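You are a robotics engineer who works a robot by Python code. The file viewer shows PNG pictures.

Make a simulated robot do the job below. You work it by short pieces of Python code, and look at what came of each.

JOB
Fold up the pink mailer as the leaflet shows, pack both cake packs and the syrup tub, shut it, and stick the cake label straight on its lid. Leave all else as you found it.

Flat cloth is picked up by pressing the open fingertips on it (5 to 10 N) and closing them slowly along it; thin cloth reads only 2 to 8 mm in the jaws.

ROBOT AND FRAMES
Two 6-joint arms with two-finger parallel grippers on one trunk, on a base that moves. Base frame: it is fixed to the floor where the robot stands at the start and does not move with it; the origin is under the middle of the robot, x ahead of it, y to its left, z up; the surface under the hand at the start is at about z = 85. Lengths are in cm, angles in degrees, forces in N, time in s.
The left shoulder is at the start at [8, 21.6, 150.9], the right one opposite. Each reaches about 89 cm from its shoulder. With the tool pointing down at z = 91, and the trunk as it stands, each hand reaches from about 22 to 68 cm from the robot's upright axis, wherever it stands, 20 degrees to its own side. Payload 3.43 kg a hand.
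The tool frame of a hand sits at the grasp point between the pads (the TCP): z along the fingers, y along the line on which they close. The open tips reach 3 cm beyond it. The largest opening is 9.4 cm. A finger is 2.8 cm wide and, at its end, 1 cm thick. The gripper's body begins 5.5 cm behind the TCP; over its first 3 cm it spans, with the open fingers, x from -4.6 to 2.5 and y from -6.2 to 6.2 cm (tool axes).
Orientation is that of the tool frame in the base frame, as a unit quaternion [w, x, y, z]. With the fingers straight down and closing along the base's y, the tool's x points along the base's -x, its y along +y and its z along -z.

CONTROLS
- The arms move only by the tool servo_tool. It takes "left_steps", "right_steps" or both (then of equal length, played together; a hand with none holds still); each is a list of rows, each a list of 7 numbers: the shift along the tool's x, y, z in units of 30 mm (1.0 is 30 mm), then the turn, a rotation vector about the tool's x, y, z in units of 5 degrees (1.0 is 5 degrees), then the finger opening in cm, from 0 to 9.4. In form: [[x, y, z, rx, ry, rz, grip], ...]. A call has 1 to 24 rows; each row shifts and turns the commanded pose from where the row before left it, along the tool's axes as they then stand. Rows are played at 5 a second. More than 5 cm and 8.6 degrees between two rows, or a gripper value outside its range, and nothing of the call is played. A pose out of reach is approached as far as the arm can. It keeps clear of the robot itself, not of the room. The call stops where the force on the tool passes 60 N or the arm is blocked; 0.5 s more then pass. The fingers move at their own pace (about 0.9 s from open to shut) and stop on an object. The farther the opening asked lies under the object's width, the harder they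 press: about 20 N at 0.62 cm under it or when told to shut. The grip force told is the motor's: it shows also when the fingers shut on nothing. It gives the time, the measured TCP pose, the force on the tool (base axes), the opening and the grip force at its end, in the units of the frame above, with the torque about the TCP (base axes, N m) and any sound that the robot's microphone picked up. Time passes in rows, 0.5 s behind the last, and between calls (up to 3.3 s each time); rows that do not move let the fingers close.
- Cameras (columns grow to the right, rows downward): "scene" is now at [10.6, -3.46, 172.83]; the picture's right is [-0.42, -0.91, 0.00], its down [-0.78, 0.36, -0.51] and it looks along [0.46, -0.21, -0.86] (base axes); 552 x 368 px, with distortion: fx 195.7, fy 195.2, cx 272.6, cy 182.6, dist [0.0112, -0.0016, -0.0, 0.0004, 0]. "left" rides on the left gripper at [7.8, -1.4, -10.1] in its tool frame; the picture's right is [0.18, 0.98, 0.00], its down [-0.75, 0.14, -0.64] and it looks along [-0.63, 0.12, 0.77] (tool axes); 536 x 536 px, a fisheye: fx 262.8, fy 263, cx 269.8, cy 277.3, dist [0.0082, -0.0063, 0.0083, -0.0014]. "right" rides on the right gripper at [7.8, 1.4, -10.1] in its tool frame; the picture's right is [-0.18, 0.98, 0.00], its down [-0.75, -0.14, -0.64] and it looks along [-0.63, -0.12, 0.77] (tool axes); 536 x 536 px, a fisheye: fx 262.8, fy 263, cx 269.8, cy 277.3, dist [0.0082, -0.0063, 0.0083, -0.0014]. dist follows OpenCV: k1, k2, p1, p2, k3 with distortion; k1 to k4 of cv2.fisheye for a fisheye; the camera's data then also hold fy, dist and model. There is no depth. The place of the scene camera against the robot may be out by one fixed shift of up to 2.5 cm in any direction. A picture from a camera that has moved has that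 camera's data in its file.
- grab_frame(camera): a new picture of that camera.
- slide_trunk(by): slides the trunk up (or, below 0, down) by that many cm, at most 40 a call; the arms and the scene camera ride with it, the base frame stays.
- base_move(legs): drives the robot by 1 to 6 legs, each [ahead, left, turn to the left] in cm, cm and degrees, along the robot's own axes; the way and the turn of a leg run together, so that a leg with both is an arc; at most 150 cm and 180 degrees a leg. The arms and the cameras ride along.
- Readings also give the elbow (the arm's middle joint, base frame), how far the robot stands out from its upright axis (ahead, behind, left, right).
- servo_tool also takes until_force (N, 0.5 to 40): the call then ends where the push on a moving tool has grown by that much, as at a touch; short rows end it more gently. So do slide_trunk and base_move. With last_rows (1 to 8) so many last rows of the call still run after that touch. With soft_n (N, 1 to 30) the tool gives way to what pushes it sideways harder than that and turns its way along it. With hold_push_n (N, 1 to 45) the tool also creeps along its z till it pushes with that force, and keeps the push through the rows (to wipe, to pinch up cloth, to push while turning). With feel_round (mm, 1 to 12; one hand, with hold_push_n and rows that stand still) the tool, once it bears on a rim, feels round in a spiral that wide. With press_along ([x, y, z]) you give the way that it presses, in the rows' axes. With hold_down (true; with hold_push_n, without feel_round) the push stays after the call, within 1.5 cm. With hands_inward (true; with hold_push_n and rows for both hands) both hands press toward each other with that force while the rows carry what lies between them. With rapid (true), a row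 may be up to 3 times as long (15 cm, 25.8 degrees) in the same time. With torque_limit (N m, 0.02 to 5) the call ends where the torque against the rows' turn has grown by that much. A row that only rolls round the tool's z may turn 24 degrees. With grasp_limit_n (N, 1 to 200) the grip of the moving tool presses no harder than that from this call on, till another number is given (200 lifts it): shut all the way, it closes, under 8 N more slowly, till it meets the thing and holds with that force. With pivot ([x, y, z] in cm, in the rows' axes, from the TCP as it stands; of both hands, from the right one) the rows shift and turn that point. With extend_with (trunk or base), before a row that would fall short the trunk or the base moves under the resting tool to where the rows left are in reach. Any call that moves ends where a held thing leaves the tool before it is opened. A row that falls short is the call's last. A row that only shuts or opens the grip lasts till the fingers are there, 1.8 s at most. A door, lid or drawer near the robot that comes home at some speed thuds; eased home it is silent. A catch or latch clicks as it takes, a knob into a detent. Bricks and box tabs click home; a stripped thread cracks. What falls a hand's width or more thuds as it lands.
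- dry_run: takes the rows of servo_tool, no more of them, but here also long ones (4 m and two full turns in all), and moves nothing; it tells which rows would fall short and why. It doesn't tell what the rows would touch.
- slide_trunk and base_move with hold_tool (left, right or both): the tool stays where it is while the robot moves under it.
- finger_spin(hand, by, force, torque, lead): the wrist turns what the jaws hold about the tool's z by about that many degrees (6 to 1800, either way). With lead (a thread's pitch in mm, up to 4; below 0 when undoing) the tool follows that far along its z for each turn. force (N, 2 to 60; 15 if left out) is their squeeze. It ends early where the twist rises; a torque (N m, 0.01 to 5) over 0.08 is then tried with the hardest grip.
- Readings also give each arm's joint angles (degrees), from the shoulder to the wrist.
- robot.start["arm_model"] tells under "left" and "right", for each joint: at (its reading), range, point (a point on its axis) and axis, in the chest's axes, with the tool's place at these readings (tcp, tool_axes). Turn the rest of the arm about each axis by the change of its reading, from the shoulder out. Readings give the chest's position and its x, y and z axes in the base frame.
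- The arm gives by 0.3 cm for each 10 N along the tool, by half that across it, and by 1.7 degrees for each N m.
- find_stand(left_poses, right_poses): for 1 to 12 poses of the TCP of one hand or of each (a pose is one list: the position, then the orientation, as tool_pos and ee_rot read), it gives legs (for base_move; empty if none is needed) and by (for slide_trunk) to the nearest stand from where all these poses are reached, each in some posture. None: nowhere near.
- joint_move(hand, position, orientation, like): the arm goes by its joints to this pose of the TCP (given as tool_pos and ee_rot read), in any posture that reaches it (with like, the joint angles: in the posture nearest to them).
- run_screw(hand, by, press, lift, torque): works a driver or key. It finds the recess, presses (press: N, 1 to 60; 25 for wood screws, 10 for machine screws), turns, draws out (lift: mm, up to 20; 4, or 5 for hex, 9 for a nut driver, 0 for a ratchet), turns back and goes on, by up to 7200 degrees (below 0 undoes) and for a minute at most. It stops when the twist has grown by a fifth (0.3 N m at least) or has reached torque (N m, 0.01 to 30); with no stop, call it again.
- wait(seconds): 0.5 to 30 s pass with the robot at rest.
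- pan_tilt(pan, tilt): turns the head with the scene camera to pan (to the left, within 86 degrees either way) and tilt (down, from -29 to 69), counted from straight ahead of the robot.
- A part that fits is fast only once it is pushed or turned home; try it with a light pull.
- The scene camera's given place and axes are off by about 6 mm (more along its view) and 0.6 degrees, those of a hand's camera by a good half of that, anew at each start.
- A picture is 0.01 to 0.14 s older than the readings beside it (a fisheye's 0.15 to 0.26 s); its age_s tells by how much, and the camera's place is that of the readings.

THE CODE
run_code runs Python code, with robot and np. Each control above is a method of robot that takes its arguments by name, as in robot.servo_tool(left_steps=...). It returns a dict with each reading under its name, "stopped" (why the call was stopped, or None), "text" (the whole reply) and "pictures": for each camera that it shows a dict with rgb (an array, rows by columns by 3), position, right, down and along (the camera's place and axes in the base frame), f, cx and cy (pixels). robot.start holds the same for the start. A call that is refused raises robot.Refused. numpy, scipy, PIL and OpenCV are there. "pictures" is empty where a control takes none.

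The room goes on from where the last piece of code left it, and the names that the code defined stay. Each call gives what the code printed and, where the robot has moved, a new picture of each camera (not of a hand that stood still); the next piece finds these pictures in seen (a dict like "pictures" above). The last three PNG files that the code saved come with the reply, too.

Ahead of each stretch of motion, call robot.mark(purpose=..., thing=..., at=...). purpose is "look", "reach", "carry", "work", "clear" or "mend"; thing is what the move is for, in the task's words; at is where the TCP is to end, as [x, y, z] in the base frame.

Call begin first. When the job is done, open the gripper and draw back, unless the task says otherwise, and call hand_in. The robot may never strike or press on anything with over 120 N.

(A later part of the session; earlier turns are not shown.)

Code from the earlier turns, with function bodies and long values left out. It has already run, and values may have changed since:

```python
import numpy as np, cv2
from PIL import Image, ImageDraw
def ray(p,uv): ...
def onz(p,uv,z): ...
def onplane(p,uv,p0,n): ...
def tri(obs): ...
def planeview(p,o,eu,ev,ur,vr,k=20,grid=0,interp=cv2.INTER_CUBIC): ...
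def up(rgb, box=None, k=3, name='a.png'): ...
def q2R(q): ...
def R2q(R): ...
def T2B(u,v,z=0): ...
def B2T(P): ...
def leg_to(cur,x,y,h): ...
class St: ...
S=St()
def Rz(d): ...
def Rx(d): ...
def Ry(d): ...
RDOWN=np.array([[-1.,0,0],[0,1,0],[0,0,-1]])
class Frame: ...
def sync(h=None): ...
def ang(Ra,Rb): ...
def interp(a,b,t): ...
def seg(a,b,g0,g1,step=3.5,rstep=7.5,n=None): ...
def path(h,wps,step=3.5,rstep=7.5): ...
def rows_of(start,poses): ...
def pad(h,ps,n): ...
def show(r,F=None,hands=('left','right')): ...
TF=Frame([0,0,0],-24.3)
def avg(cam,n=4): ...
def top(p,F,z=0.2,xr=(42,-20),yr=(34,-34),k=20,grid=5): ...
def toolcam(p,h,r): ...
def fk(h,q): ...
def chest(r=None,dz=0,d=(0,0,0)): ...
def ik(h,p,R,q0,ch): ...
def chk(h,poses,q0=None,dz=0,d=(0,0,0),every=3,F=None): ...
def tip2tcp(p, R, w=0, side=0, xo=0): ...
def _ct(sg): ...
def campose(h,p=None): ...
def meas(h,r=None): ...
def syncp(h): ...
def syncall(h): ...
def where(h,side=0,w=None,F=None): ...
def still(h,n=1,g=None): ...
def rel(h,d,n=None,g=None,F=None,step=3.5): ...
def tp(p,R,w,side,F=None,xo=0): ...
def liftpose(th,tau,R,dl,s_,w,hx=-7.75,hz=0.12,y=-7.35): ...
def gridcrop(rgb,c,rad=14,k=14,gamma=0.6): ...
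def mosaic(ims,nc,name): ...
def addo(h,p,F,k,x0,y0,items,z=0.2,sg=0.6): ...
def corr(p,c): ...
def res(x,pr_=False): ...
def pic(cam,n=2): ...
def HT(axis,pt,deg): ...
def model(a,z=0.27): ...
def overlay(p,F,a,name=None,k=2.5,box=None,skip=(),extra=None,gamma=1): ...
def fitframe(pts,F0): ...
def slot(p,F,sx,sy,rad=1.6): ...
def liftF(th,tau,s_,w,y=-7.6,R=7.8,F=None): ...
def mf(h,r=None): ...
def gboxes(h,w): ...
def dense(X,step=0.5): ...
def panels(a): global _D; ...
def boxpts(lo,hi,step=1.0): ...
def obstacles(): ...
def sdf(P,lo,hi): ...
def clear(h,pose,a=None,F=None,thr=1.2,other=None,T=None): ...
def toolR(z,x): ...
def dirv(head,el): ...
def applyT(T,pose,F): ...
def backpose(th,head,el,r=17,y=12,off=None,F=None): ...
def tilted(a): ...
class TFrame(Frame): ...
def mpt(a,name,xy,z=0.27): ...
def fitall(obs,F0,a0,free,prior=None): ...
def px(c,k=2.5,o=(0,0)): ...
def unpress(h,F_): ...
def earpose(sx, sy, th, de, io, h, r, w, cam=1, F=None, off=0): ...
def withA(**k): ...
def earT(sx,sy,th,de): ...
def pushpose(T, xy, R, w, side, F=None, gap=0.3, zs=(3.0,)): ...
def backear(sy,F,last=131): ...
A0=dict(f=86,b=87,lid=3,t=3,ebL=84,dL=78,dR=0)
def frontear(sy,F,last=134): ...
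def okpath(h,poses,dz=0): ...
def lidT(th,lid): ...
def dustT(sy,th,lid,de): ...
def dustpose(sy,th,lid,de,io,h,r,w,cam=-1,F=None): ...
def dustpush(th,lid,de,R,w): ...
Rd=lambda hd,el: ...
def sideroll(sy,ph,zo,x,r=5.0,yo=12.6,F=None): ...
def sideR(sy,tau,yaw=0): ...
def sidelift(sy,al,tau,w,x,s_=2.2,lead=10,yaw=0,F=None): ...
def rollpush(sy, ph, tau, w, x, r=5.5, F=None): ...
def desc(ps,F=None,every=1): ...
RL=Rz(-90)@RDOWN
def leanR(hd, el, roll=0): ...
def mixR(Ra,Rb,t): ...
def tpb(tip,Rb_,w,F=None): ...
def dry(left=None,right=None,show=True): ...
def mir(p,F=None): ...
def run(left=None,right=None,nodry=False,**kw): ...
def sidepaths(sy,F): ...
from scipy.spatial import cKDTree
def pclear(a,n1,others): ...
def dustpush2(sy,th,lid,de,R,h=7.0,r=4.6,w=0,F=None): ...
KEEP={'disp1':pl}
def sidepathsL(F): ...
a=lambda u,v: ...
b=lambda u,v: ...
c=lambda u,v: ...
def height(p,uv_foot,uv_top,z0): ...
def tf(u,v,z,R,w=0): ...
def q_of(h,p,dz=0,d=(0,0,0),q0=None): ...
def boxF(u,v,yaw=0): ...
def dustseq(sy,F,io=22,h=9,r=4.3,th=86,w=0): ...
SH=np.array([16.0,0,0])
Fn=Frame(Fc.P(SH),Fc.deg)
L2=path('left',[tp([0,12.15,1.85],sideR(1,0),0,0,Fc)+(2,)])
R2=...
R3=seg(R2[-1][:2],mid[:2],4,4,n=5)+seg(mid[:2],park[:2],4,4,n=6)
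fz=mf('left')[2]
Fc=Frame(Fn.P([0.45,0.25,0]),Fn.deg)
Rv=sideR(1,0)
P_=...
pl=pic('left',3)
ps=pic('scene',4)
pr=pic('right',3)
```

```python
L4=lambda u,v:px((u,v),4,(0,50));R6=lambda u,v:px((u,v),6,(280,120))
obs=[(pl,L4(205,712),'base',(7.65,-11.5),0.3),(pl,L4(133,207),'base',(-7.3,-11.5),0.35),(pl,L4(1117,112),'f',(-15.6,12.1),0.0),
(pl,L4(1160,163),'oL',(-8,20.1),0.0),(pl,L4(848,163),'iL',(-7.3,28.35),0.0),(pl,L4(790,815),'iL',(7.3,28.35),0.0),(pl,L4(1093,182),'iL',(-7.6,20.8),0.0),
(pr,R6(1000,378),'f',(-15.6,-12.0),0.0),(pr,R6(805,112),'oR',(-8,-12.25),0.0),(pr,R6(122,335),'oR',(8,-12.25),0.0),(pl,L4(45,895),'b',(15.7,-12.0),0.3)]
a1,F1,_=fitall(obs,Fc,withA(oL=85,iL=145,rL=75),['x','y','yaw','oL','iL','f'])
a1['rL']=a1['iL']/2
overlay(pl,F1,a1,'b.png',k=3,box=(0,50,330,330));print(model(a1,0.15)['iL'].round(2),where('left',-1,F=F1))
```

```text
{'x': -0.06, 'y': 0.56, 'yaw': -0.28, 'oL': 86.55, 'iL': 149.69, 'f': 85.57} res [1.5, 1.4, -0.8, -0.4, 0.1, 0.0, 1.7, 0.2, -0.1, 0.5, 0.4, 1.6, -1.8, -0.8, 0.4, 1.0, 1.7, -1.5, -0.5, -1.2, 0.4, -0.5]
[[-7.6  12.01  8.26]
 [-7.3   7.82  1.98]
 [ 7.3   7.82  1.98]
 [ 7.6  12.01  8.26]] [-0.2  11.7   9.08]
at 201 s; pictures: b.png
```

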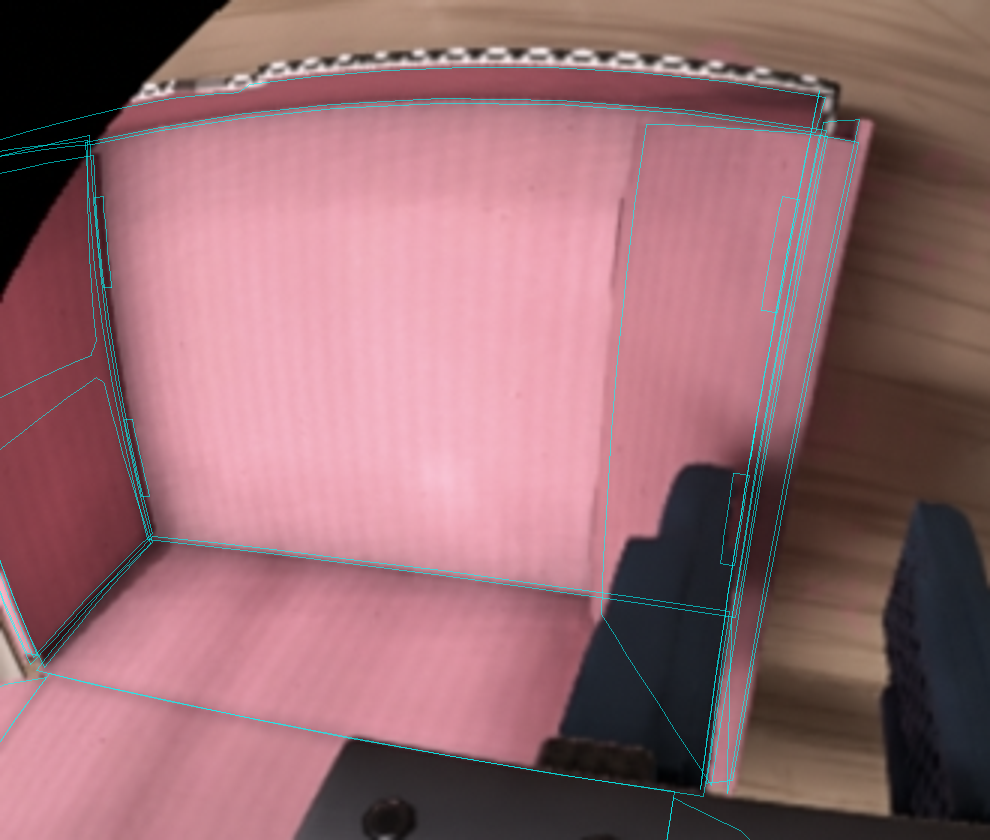

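```python
Fc=F1;S.F=Fc;syncp('left')
P_=path('left',[tp([0,11.9,9.5],Rv,5.7,0,Fc)+(2,),tp([0,10.55,8.8],Rv,5.7,0,Fc)+(1,),tp([0,10.6,3.3],Rv,5.5,0,Fc)+(3,),tp([0,10.9,2.1],Rv,4.0,0,Fc)+(2,),tp([0,11.4,1.8],Rv,2.6,0,Fc)+(3,),tp([0,12.0,1.8],Rv,0,0,Fc)+(3,)])
robot.mark(purpose='mend',thing='pink mailer (left inner panel back into its slots)',at=[float(x) for x in P_[-1][0]])
r=run(left=P_+[P_[-1]]*3)
print(where('left'),mf('left'))
pl=pic('left',3);overlay(pl,Fc,A0,'b.png',k=3,box=(0,30,400,330))
```

```text
t 204.1 stopped: None
  left pos [-0.35 12.07  5.01] z [-0.01 -0.   -1.  ] y [-0.  1. -0.] F [0.2 0.2 1.6] M [-0.15  0.01 -0.02] w 1.37 gf 19.9 err [-0.35  0.07  0.21] 0.4 q [-11.0, 16.8, 0.0, 71.7, 0.4, -88.8, 12.1]
  > left joints allow a turn about the tool's z of: [180.0, -160.0]
[-0.35 12.09  2.01] [ 0.17 -0.61  0.94]
at 204 s; pictures: scene, left, b.png
```

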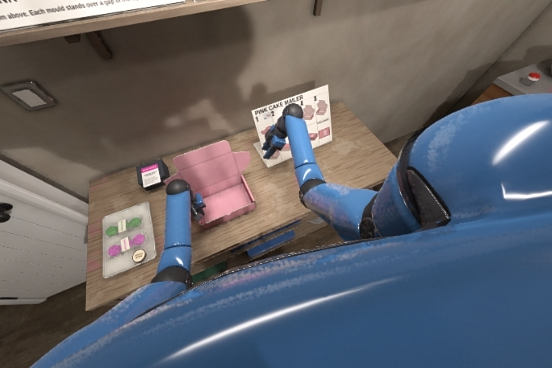

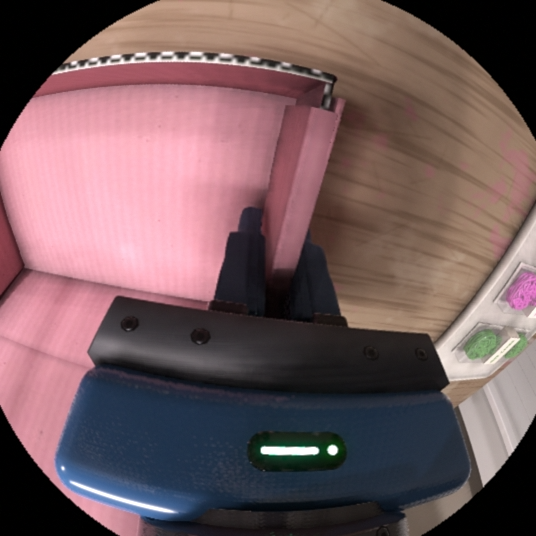

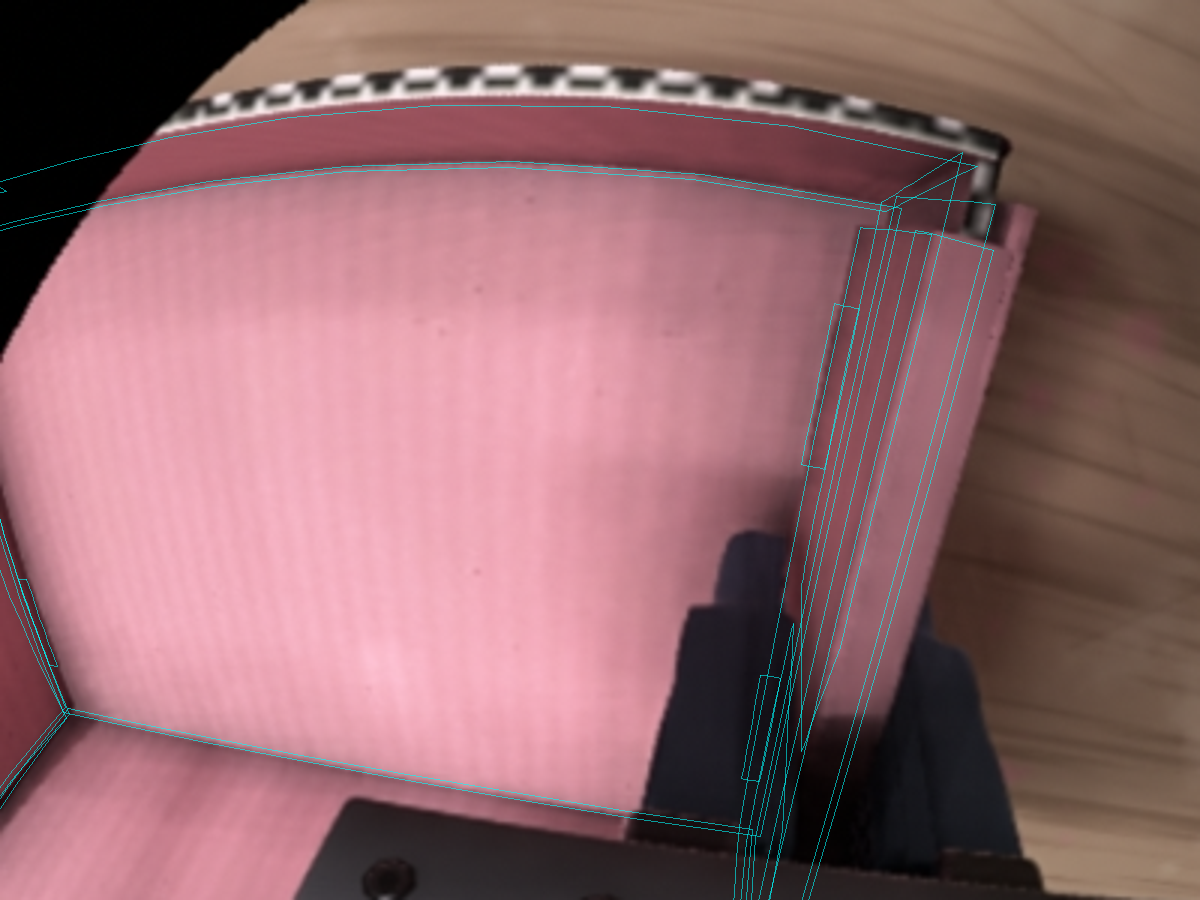

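```python
P_=path('left',[tp([0,12.12,1.85],sideR(1,-2.2),0,0,Fc)+(3,)])
r=run(left=P_+[P_[-1]]*3)
print(where('left'),mf('left'))
pl=pic('left',3);g=(255*(pl['rgb']/255.)**0.8).astype(np.uint8);up(g,box=(220,60,370,260),k=5,name='b.png')
```

```text
t 205.4 stopped: None
  left pos [-0.3  12.04  5.01] z [-0.01  0.02 -1.  ] y [0.   1.   0.02] F [ 0.1 -1.5  2.1] M [-0.67  0.    0.05] w 1.39 gf 19.9 err [-0.3   0.04  0.16] 1.1 q [-11.7, 17.0, 0.0, 71.4, -1.0, -89.0, 12.5]
  > left joints allow a turn about the tool's z of: [180.0, -160.0]
[-0.27 12.07  2.1 ] [ 0.48 -0.8   2.32]
at 205 s; pictures: scene, b.png
```

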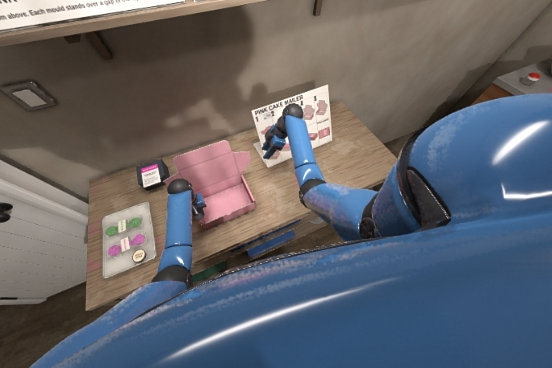

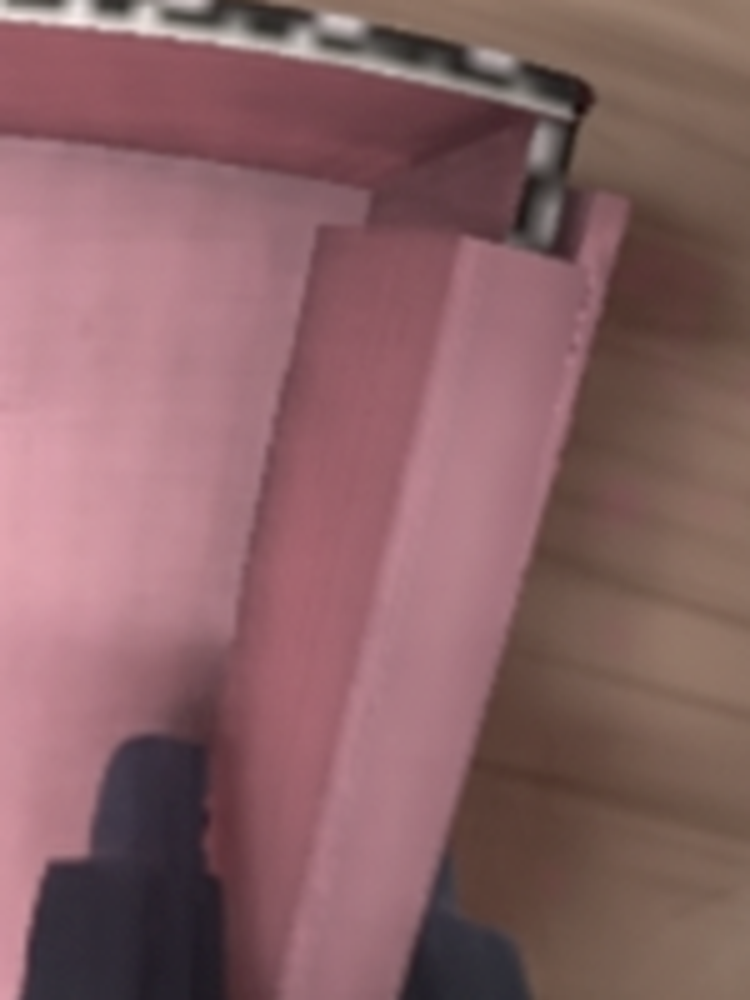

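```python
pl=pic('left',6)
Fprev=Frame(Fn.P([0.45,0.25,0]),Fn.deg)
i1=planeview(KEEP['items3'],Fprev.P([0,0,0.3]),Fprev.R[:,1],Fprev.R[:,0],(10,13),(-9,1),k=100,grid=0.5)
i2=planeview(pl,Fc.P([0,0,0.3]),Fc.R[:,1],Fc.R[:,0],(10,13),(-9,1),k=100,grid=0.5)
M=Image.new('RGB',(620,1001));M.paste(i1,(0,0));M.paste(i2,(315,0));M=Image.fromarray((255*(np.array(M)/255.)**0.8).astype(np.uint8));M.save('a.png')
pr=pic('right',8);up((255*(pr['rgb']/255.)**0.7).astype(np.uint8),box=(335,215,435,285),k=12,name='c.png')
```

```text
at 205 s; pictures: a.png, c.png
```

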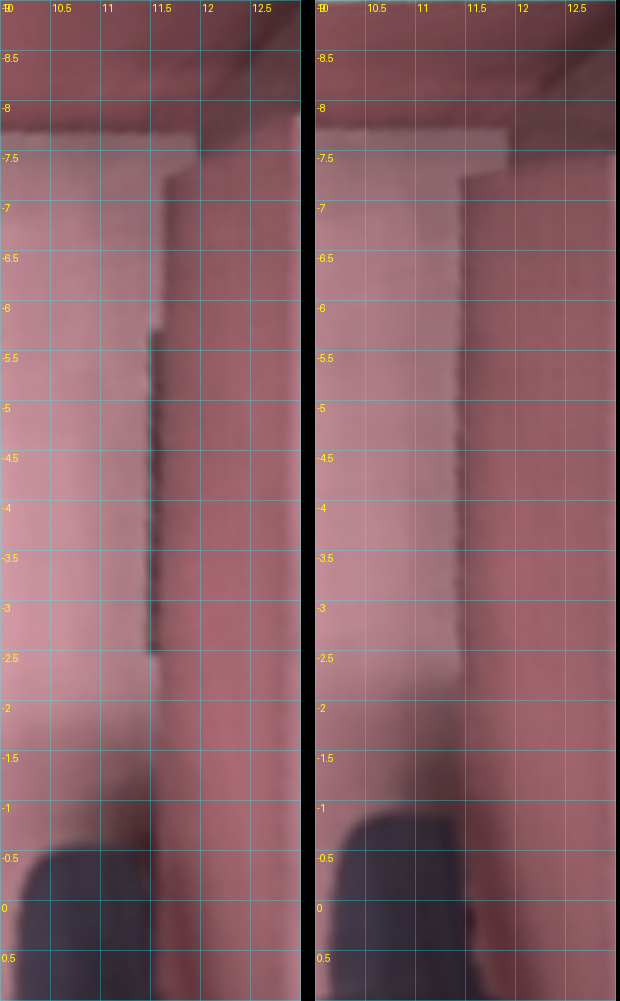

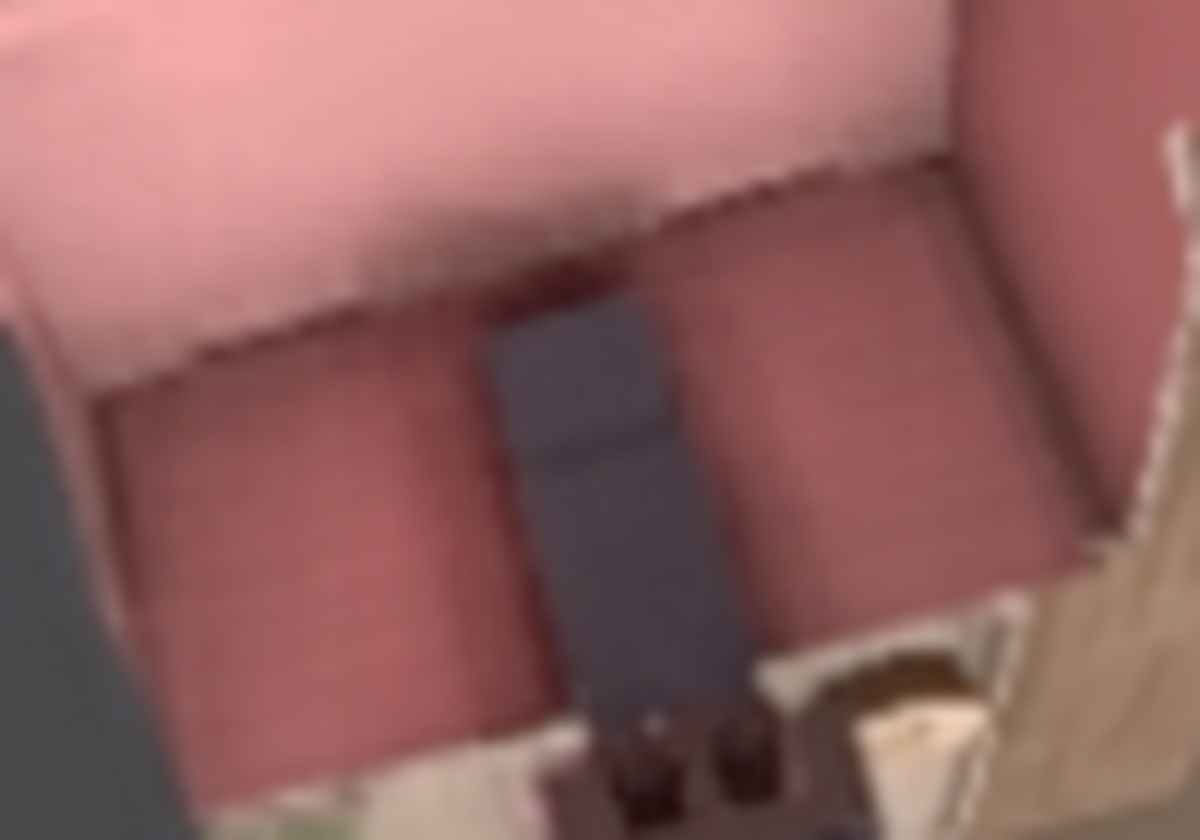

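```python
P_=path('left',[tp([0,12.08,1.7],sideR(1,-0.8),0,0,Fc)+(1,)])
r=run(left=P_,quiet=True)
r=run(left=rel('left',[0,0,-1.6],n=8),until_force=36)
print(where('left'),mf('left'))
pl=pic('left',4)
planeview(pl,Fc.P([0,0,0.3]),Fc.R[:,1],Fc.R[:,0],(10,13),(-9,1),k=100,grid=0.5).save('a.png')
```

```text
t 208.0 stopped: None
  left pos [-0.25 12.09  4.25] z [ 0.    0.01 -1.  ] y [0.   1.   0.01] F [-1.6  2.1 23.7] M [-0.27  0.08 -0.01] w 1.34 gf 19.9 err [-0.25  0.05  1.15] 0.2 q [-11.4, 17.4, 0.0, 69.2, -0.7, -86.7, 12.3]
  > left joints allow a turn about the tool's z of: [180.0, -160.0]
  > heard: click, click
[-0.16 12.1   1.25] [-1.59  2.14 23.7 ]
at 208 s; pictures: scene, left, a.png
```

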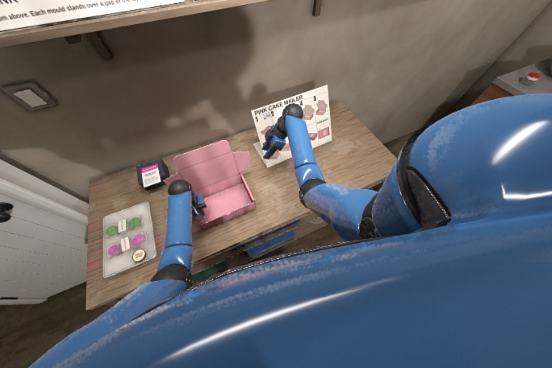

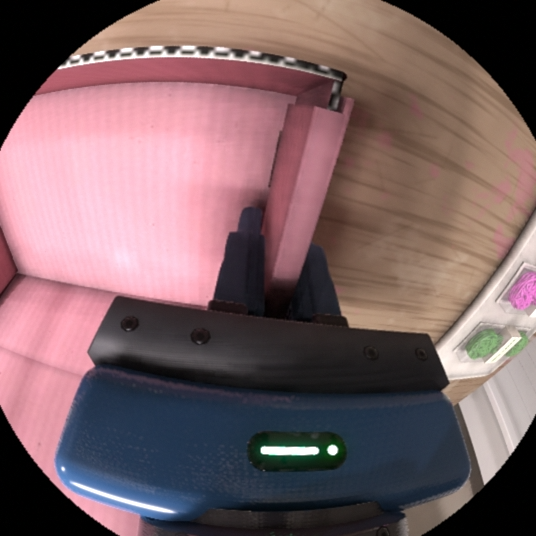

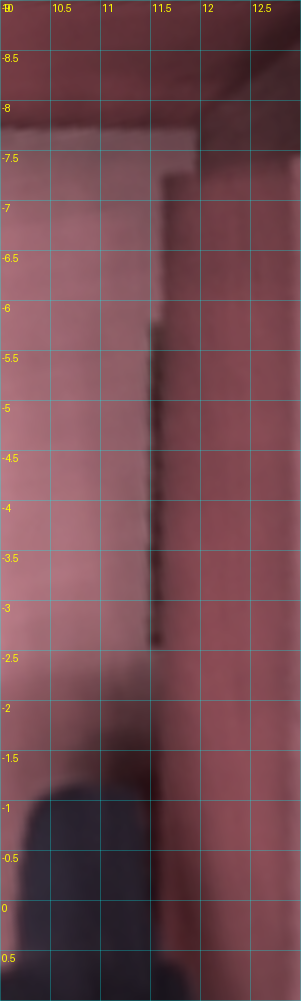

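```python
def tfp(u,v,z,R,w): return tf(u,v,z,R,w)
RG=Rz(-1)@RL
L5=path('left',[tp([0,12.08,1.0],Rv,1.6,0,Fc)+(1,),tp([0,12.05,1.6],Rv,3.2,0,Fc)+(2,),tp([-0.3,12.1,9.6],Rv,3.2,0,Fc),tp([-0.5,21,10.5],Rz(-25)@RDOWN,6,0,Fc),tf(58,0,10,Rz(-65)@RDOWN,7.6),tf(63.3,11.4,8.5,RG,7.6)],step=3.6,rstep=8)
for i,p in enumerate(L5): print(i,TF.inv(p[0]+3*p[1][:,2]).round(1),clear('left',p,A0,Fc,1.5))
q=chk('left',L5);t=dry(left=L5)
q=chk('left',[tf(63.5,11.6,z,RG) for z in (5,3,0.6)],q0=q,dz=-3.5,every=1)
```

```text
0 [ 54.9 -20.7  86. ] ['table:f+ 1.0', 'base:f- 0.7', 'efL:f- 0.5', 'ebL:f- 0.5', 'oL:f+u 0.5', 'oL:body 1.3', 'rL:f-u 0.1', 'rL:body 1.3', 'iL:f- 0.0', 'iL:body 1.3']
1 [ 54.9 -20.7  86.3] ['table:f+ 1.3', 'base:f- 1.0', 'efL:f- 1.3', 'ebL:f- 1.3', 'oL:f+u 1.2', 'rL:f-u 1.0', 'iL:f- 0.8']
2 [ 54.9 -20.7  86.6] ['base:f- 1.3', 'efL:f- 1.3', 'ebL:f- 1.3', 'oL:f+u 1.2', 'rL:f-u 1.0', 'iL:f- 0.9']
3 [ 54.8 -20.7  89.3] ['efL:f- 1.3', 'ebL:f- 1.3', 'oL:f+u 1.2', 'rL:f-u 1.0', 'iL:f- 0.9']
4 [ 54.7 -20.7  91.9] ['efL:f- 1.3', 'ebL:f- 1.3', 'oL:f+ 1.3', 'rL:f- 0.9', 'iL:f- 0.9']
5 [ 54.6 -20.6  94.6] []
6 [ 54.5 -18.4  94.8] []
7 [ 54.4 -16.2  95. ] []
8 [ 54.3 -14.   95.3] []
9 [ 54.3 -11.7  95.5] []
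10 [54.9 -9.8 95.4] []
11 [55.5 -7.8 95.3] []
12 [56.1 -5.9 95.2] []
13 [56.8 -3.9 95.2] []
14 [57.4 -2.  95.1] []
15 [58. -0. 95.] []
16 [59.3  2.8 94.6] []
17 [60.6  5.7 94.2] []
18 [62.   8.6 93.9] []
19 [63.3 11.4 93.5] []
0 [-11.  18.  68.  -0. -86.  12.] e0.00 mg29 dq2 elb [-31.  19.  31.] wr [ 0. 12. 24.] 
3 [-11.  17.  75.  -0. -92.  12.] e0.00 mg23 dq6 elb [-31.  19.  30.] wr [-0. 12. 28.] 
6 [  -8.   16.   86.   -0. -103.    3.] e0.00 mg12 dq9 elb [-32.  19.  30.] wr [-0. 14. 33.] 
9 [  -0.   15.   89.   -0. -104.  -24.] e0.00 mg11 dq9 elb [-32.  21.  30.] wr [-0. 21. 34.] 
12 [   7.   19.   83.   -0. -102.  -52.] e0.00 mg13 dq9 elb [-30.  23.  31.] wr [ 1. 27. 34.] 
15 [ 14.  24.  75.  -0. -99. -79.] e0.00 mg16 dq9 elb [-28.  26.  32.] wr [ 3. 33. 33.] 
18 [  21.   37.   52.   -0.  -88. -106.] e0.00 mg27 dq10 elb [-22.  30.  37.] wr [ 7. 41. 32.] 
19 [  23.   44.   39.   -0.  -82. -114.] e0.00 mg33 dq13 elb [-20.  32.  40.] wr [ 9. 44. 32.] 
every row is in reach
0 [  23.   44.   37.   -0.  -81. -114.] e0.00 mg34 dq2 elb [-19.  32.  37.] wr [ 9. 44. 28.] 
1 [  23.   48.   27.   -0.  -75. -114.] e0.00 mg25 dq10 elb [-18.  33.  39.] wr [ 9. 44. 26.] 
2 [  23.   52.   12.   -0.  -64. -114.] e0.51 mg10 dq15 elb [-17.  34.  41.] wr [ 8. 44. 24.] BAD
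at 208 s; pictures: scene
```

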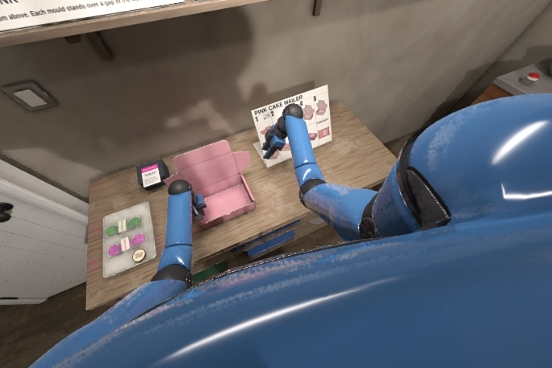

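```python
L5=path('left',[tp([0,12.08,1.0],Rv,1.6,0,Fc)+(1,),tp([0,12.05,1.6],Rv,3.2,0,Fc)+(2,),tp([-0.3,12.1,9.6],Rv,3.2,0,Fc),tp([-0.5,21,10.5],Rz(-25)@RDOWN,6,0,Fc),tf(58,0,10.3,Rz(-65)@RDOWN,7.6),tf(63.4,11.3,9.5,RG,7.6)],step=3.6,rstep=8)
robot.mark(purpose='clear',thing='pink mailer (left wall)',at=[float(x) for x in L5[5][0]])
r=run(left=L5[:6],quiet=True)
pl=pic('left',2);KEEP['boxL']=pl
robot.mark(purpose='reach',thing='green cake pack',at=[float(x) for x in tf(63.5,11.3,0.7,RG)[0]])
r=run(left=L5[6:]+[L5[-1]])
pl2=pic('left',4);KEEP['green1']=pl2;ps=pic('scene',3)
overlay(KEEP['boxL'],Fc,A0,'b.png',k=3,box=(0,30,400,330))
planeview(pl2,TF.P([0,0,87.1]),TF.R[:,1],TF.R[:,0],(22,-1),(74,42),k=30,grid=2).save('a.png')
overlay(ps,Fc,A0,'c.png',k=10,box=(165,135,270,240))
```

```text
t 213.2 stopped: None
  left pos [ 8.89 43.76 12.55] z [-0.01  0.   -1.  ] y [ 1.   -0.03 -0.01] F [0.2 0.5 0.4] M [ 0.03 -0.01  0.  ] w 7.64 gf 0.1 err [-0.06 -0.15  0.05] 0.5 q [23.2, 41.7, 0.0, 44.1, -0.4, -86.1, -114.3]
  > left joints allow a turn about the tool's z of: [50.0, -280.0]
at 213 s; pictures: scene, left, b.png, a.png, c.png
```

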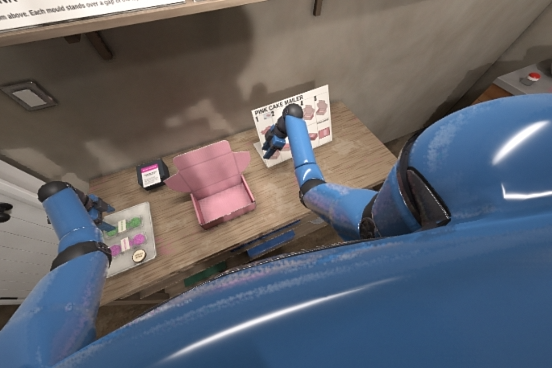

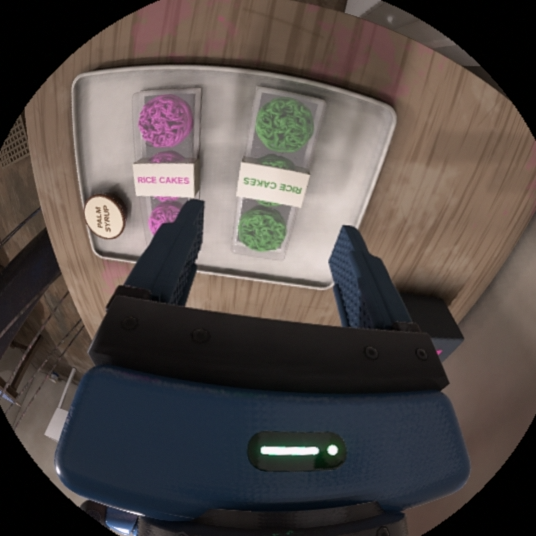

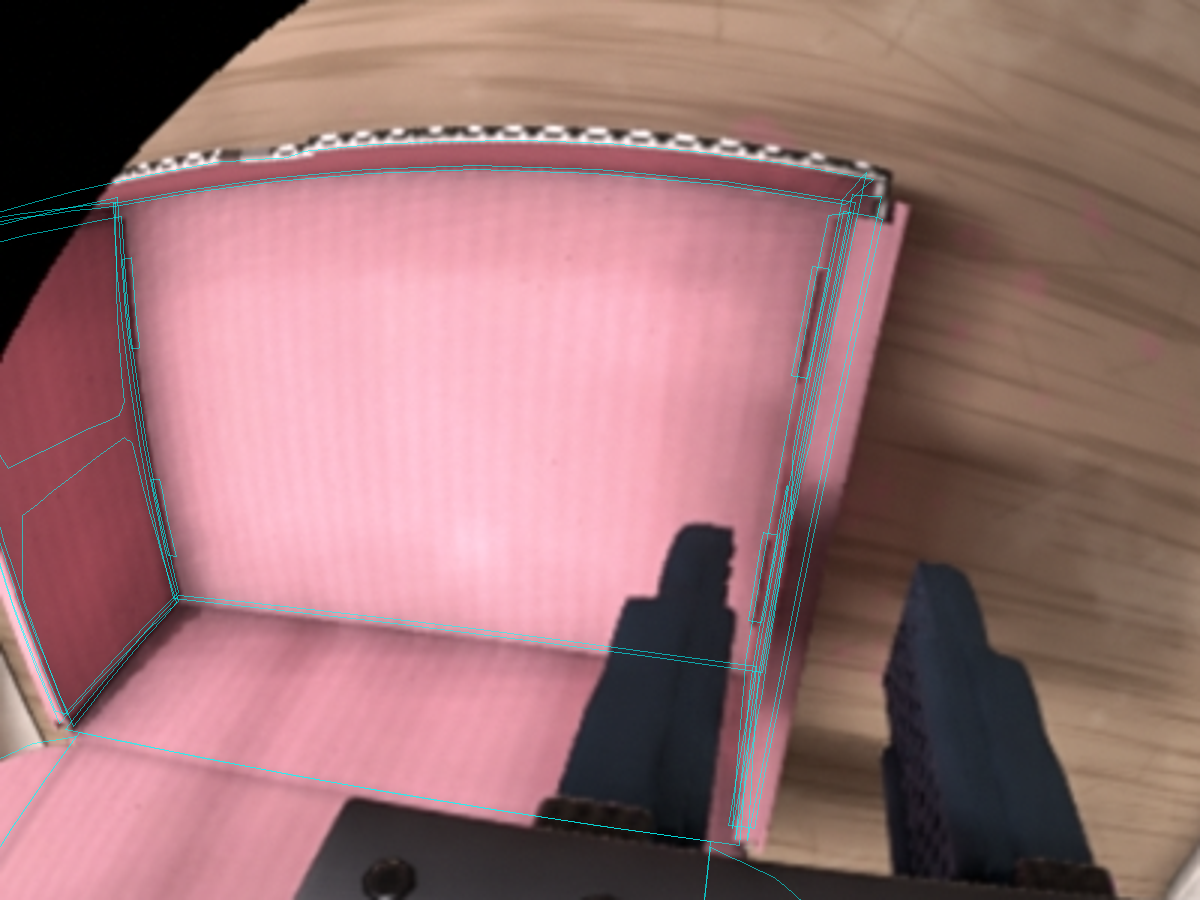

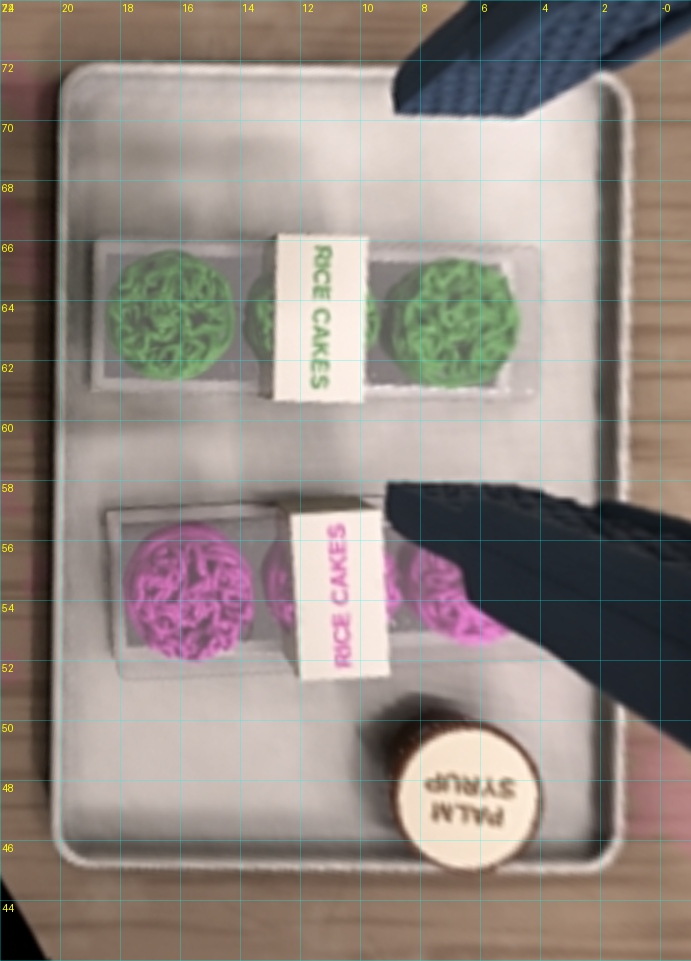

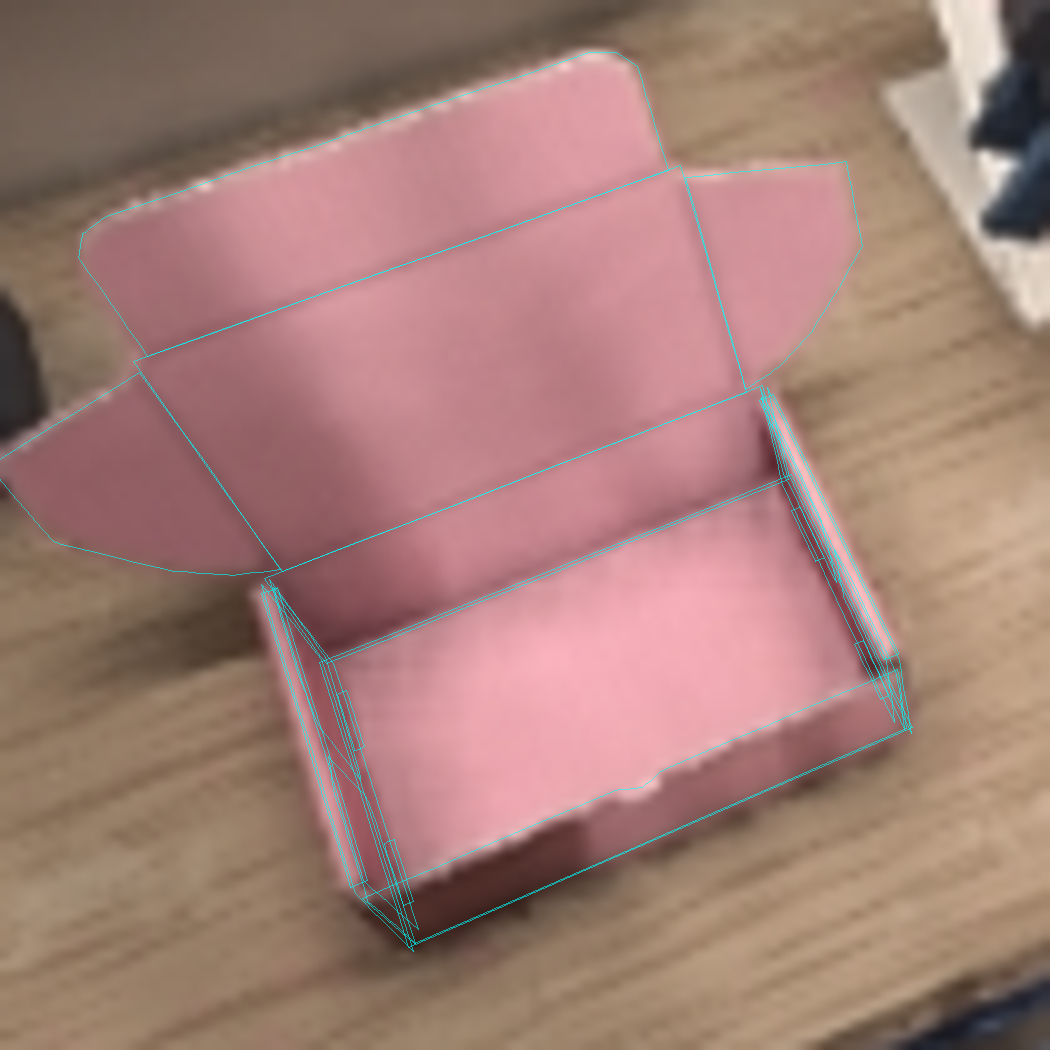

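```python
RG=Rz(-0.7)@RL;gp=tf(63.45,11.45,0.65,RG,7.2)
robot.mark(purpose='reach',thing='green cake pack',at=[float(x) for x in gp[0]])
r=robot.slide_trunk(by=-5.5);S.r=r;S.log.append(r)
for h in ('left','right'): syncp(h)
print(r['stopped'],TF.inv(r['chest position']),where('left',F=TF),where('right'))
P_=path('left',[gp+(3,)])
r=run(left=P_+[P_[-1]],until_force=8)
print(where('left',F=TF))
pl=pic('left',2);up(pl['rgb'],box=(100,50,440,330),k=3,name='b.png')
```

```text
None [  1.85714209 -33.27370017 143.23      ] [63.45 11.23 89.09] [  7.81 -24.83  11.02]
t 216.2 stopped: None
  left pos [ 8.87 44.1   3.58] z [-0.01  0.   -1.  ] y [ 1.   -0.02 -0.01] F [-0.2 -0.4  0. ] M [-0.    0.01  0.01] w 7.22 gf 0.0 err [-0.13  0.04 -0.07] 0.6 q [23.5, 45.1, 0.0, 31.2, -0.4, -76.7, -113.9]
  > left joints allow a turn about the tool's z of: [50.0, -280.0]
[63.34 11.48 85.72]
at 216 s; pictures: scene, right, left, b.png
```

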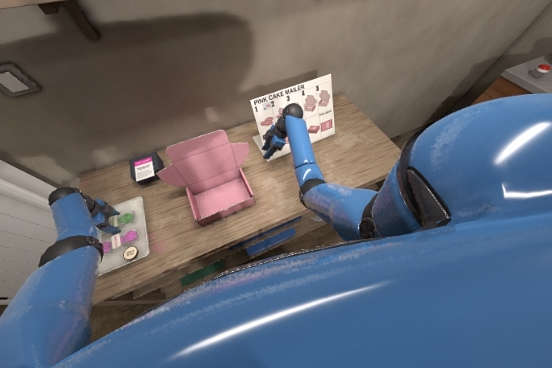

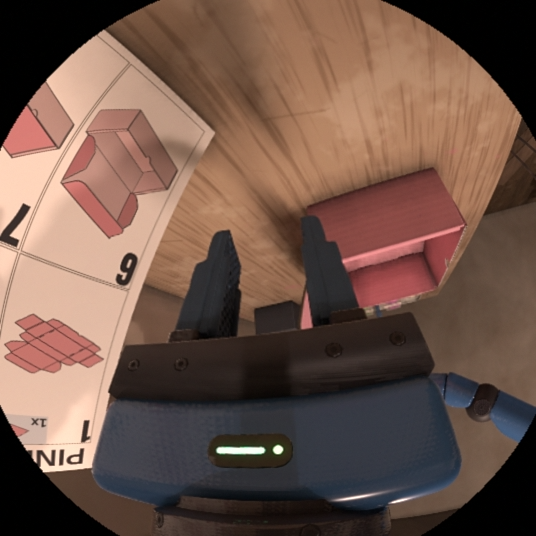

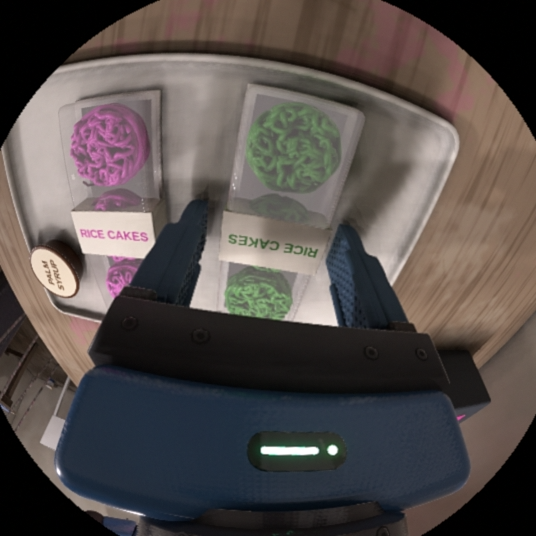

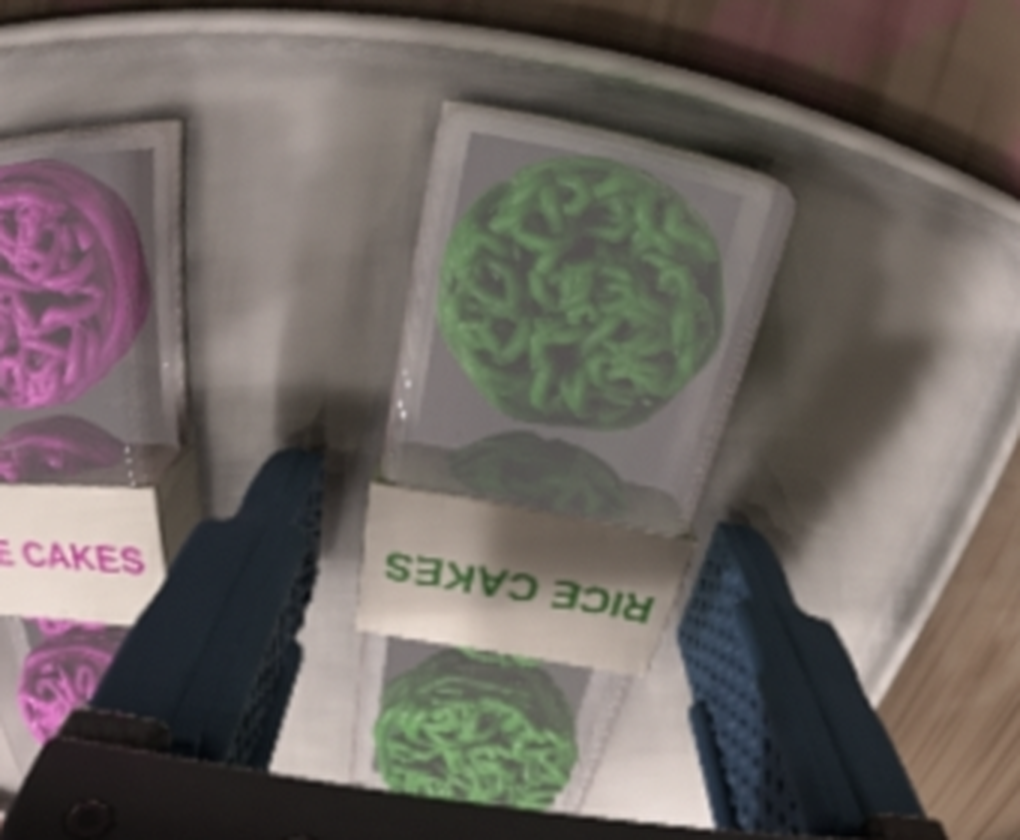

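```python
r=run(left=still('left',4,g=0),grasp_limit_n=9)
def packpts(pose,L=7.5,W=2.78,z0=-0.45,H=1.85):
    p,R,_=pose;P=boxpts([-L,-W,3-z0-H],[L,W,3-z0],0.5);return P@R.T+p
def packclear(pose,a,F,**k):
    t=cKDTree(packpts(pose,**k));out=[]
    for n,X in panels(a).items():
        d=t.query(F.P(X))[0].min()-0.15
        if d<1.3: out.append('%s %.1f'%(n,d))
    return out
C1=path('left',[tf(62.8,10.5,4.5,RG,0),tf(57.5,-1,9.3,RL,0),tp([0,18,10.4],RL,0,0,Fc),tp([0.2,2.5,10.4],RL,0,0,Fc),tp([0.8,-2.2,7.5],RL,0,0,Fc),tp([1.3,-2.9,3.2],RL,0,0,Fc)],step=3.2)
for i,p in enumerate(C1): print(i,Fc.inv(p[0]+3*p[1][:,2]).round(1),clear('left',(p[0],p[1],5.5),A0,Fc,1.3,other=S.cmd['right']+(4,)),packclear(p,A0,Fc))
q=chk('left',C1);t=dry(left=C1)
```

```text
t 218.3 stopped: None
  left pos [ 8.96 44.11  3.51] z [-0.01  0.   -1.  ] y [ 1.   -0.02 -0.01] F [ 0.7 -0.1  0.7] M [ 0.03 -0.03 -0.01] w 5.4 gf 7.9 err [-0.03  0.05 -0.14] 0.6 q [23.5, 45.6, 0.0, 30.3, -0.4, -76.2, -113.8]
  > left joints allow a turn about the tool's z of: [50.0, -280.0]
0 [ 8.7 43.6  2.6] ['tray:f+ 1.1', 'packs:f- -0.2'] []
1 [ 8.3 43.1  4.5] ['packs:f+ -0.5'] []
2 [ 7.2 40.8  5.5] ['packs:f+ 0.5'] []
3 [ 6.1 38.6  6.4] [] []
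4 [ 5.1 36.3  7.4] [] []
5 [ 4.  34.   8.3] [] []
6 [ 2.9 31.7  9.3] [] []
7 [ 2.3 29.   9.5] [] []
8 [ 1.7 26.2  9.7] [] []
9 [ 1.2 23.5 10. ] [] []
10 [ 0.6 20.7 10.2] [] []
11 [-0.  18.  10.4] [] []
12 [ 0.  14.9 10.4] [] []
13 [ 0.1 11.8 10.4] [] []
14 [ 0.1  8.7 10.4] [] []
15 [ 0.2  5.6 10.4] [] []
16 [ 0.2  2.5 10.4] [] []
17 [0.5 0.1 9. ] [] []
18 [ 0.8 -2.2  7.5] [] []
19 [ 1.  -2.6  5.3] ['lid:body 1.3'] []
20 [ 1.3 -2.9  3.2] ['lid:body 0.9'] ['iR 0.9']
0 [  23.   41.   42.   -0.  -83. -114.] e0.00 mg32 dq12 elb [-20.  32.  33.] wr [ 9. 44. 26.] 
3 [  19.   31.   67.   -0.  -98. -110.] e0.00 mg17 dq8 elb [-24.  28.  29.] wr [ 6. 39. 30.] 
6 [  13.   23.   86.   -0. -109. -103.] e0.00 mg6 dq5 elb [-28.  25.  26.] wr [ 3. 32. 33.] 
9 [   3.   19.   93.   -0. -112.  -93.] e0.00 mg3 dq3 elb [-30.  22.  25.] wr [ 1. 23. 33.] 
11 [  -4.   17.   96.   -0. -113.  -85.] e0.00 mg2 dq4 elb [-31.  20.  25.] wr [ 0. 18. 34.] BAD
12 [  -8.   18.   95.   -0. -113.  -82.] e0.00 mg2 dq4 elb [-30.  19.  25.] wr [ 0. 15. 34.] BAD
15 [ -19.   22.   89.    0. -111.  -70.] e0.00 mg4 dq4 elb [-29.  16.  26.] wr [ 0.  6. 34.] 
18 [ -27.   27.   76.    0. -103.  -62.] e0.00 mg12 dq6 elb [-27.  12.  28.] wr [ 1. -2. 31.] 
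20 [-27.  28.  66.   0. -94. -62.] e0.00 mg21 dq5 elb [-27.  12.  28.] wr [ 1. -3. 27.] 
every row is in reach
at 218 s; pictures: scene, left
```

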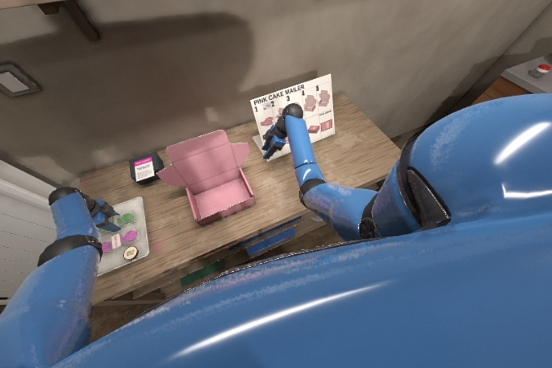

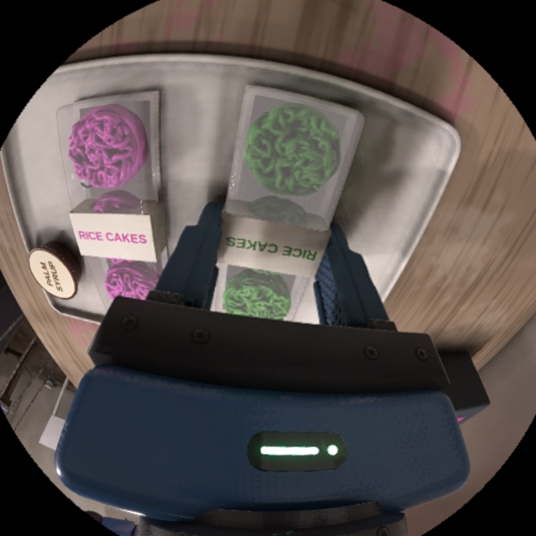

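```python
RLp=Ry(-5)@RL
C1=path('left',[tf(62.8,10.5,4.5,RG,0),tf(57.5,-1,9.3,Ry(-3)@RL,0),tp([0.3,18,10.4],RLp,0,0,Fc),tp([0.5,2.5,10.4],RLp,0,0,Fc),tp([0.9,-2.0,7.5],Ry(-2)@RL,0,0,Fc),tp([1.3,-2.7,2.6],RL,0,0,Fc)],step=3.2)
robot.mark(purpose='carry',thing='green cake pack',at=[float(x) for x in tp([1.4,-2.9,0.7],RL,0,0,Fc)[0]])
r=run(left=C1+[C1[-1]]*2)
print(where('left'),mf('left'))
pl=pic('left',3);ps=pic('scene',3)
overlay(pl,Fc,A0,'b.png',k=2);overlay(ps,Fc,A0,'c.png',k=10,box=(160,130,270,240))
```

```text
t 223.2 stopped: None
  left pos [ 0.89 -2.75  5.37] z [-0.  0. -1.] y [ 1. -0. -0.] F [ 0.6  0.4 -0.8] M [-0.01  0.01  0.04] w 5.4 gf 7.8 err [-0.41 -0.05 -0.23] 0.3 q [-27.1, 27.6, 0.0, 65.7, -0.1, -93.6, -62.0]
  > left joints allow a turn about the tool's z of: [110.0, -230.0]
[ 1.01 -2.69  2.43] [ 0.59 -0.03 -0.85]
at 223 s; pictures: scene, left, b.png, c.png
```

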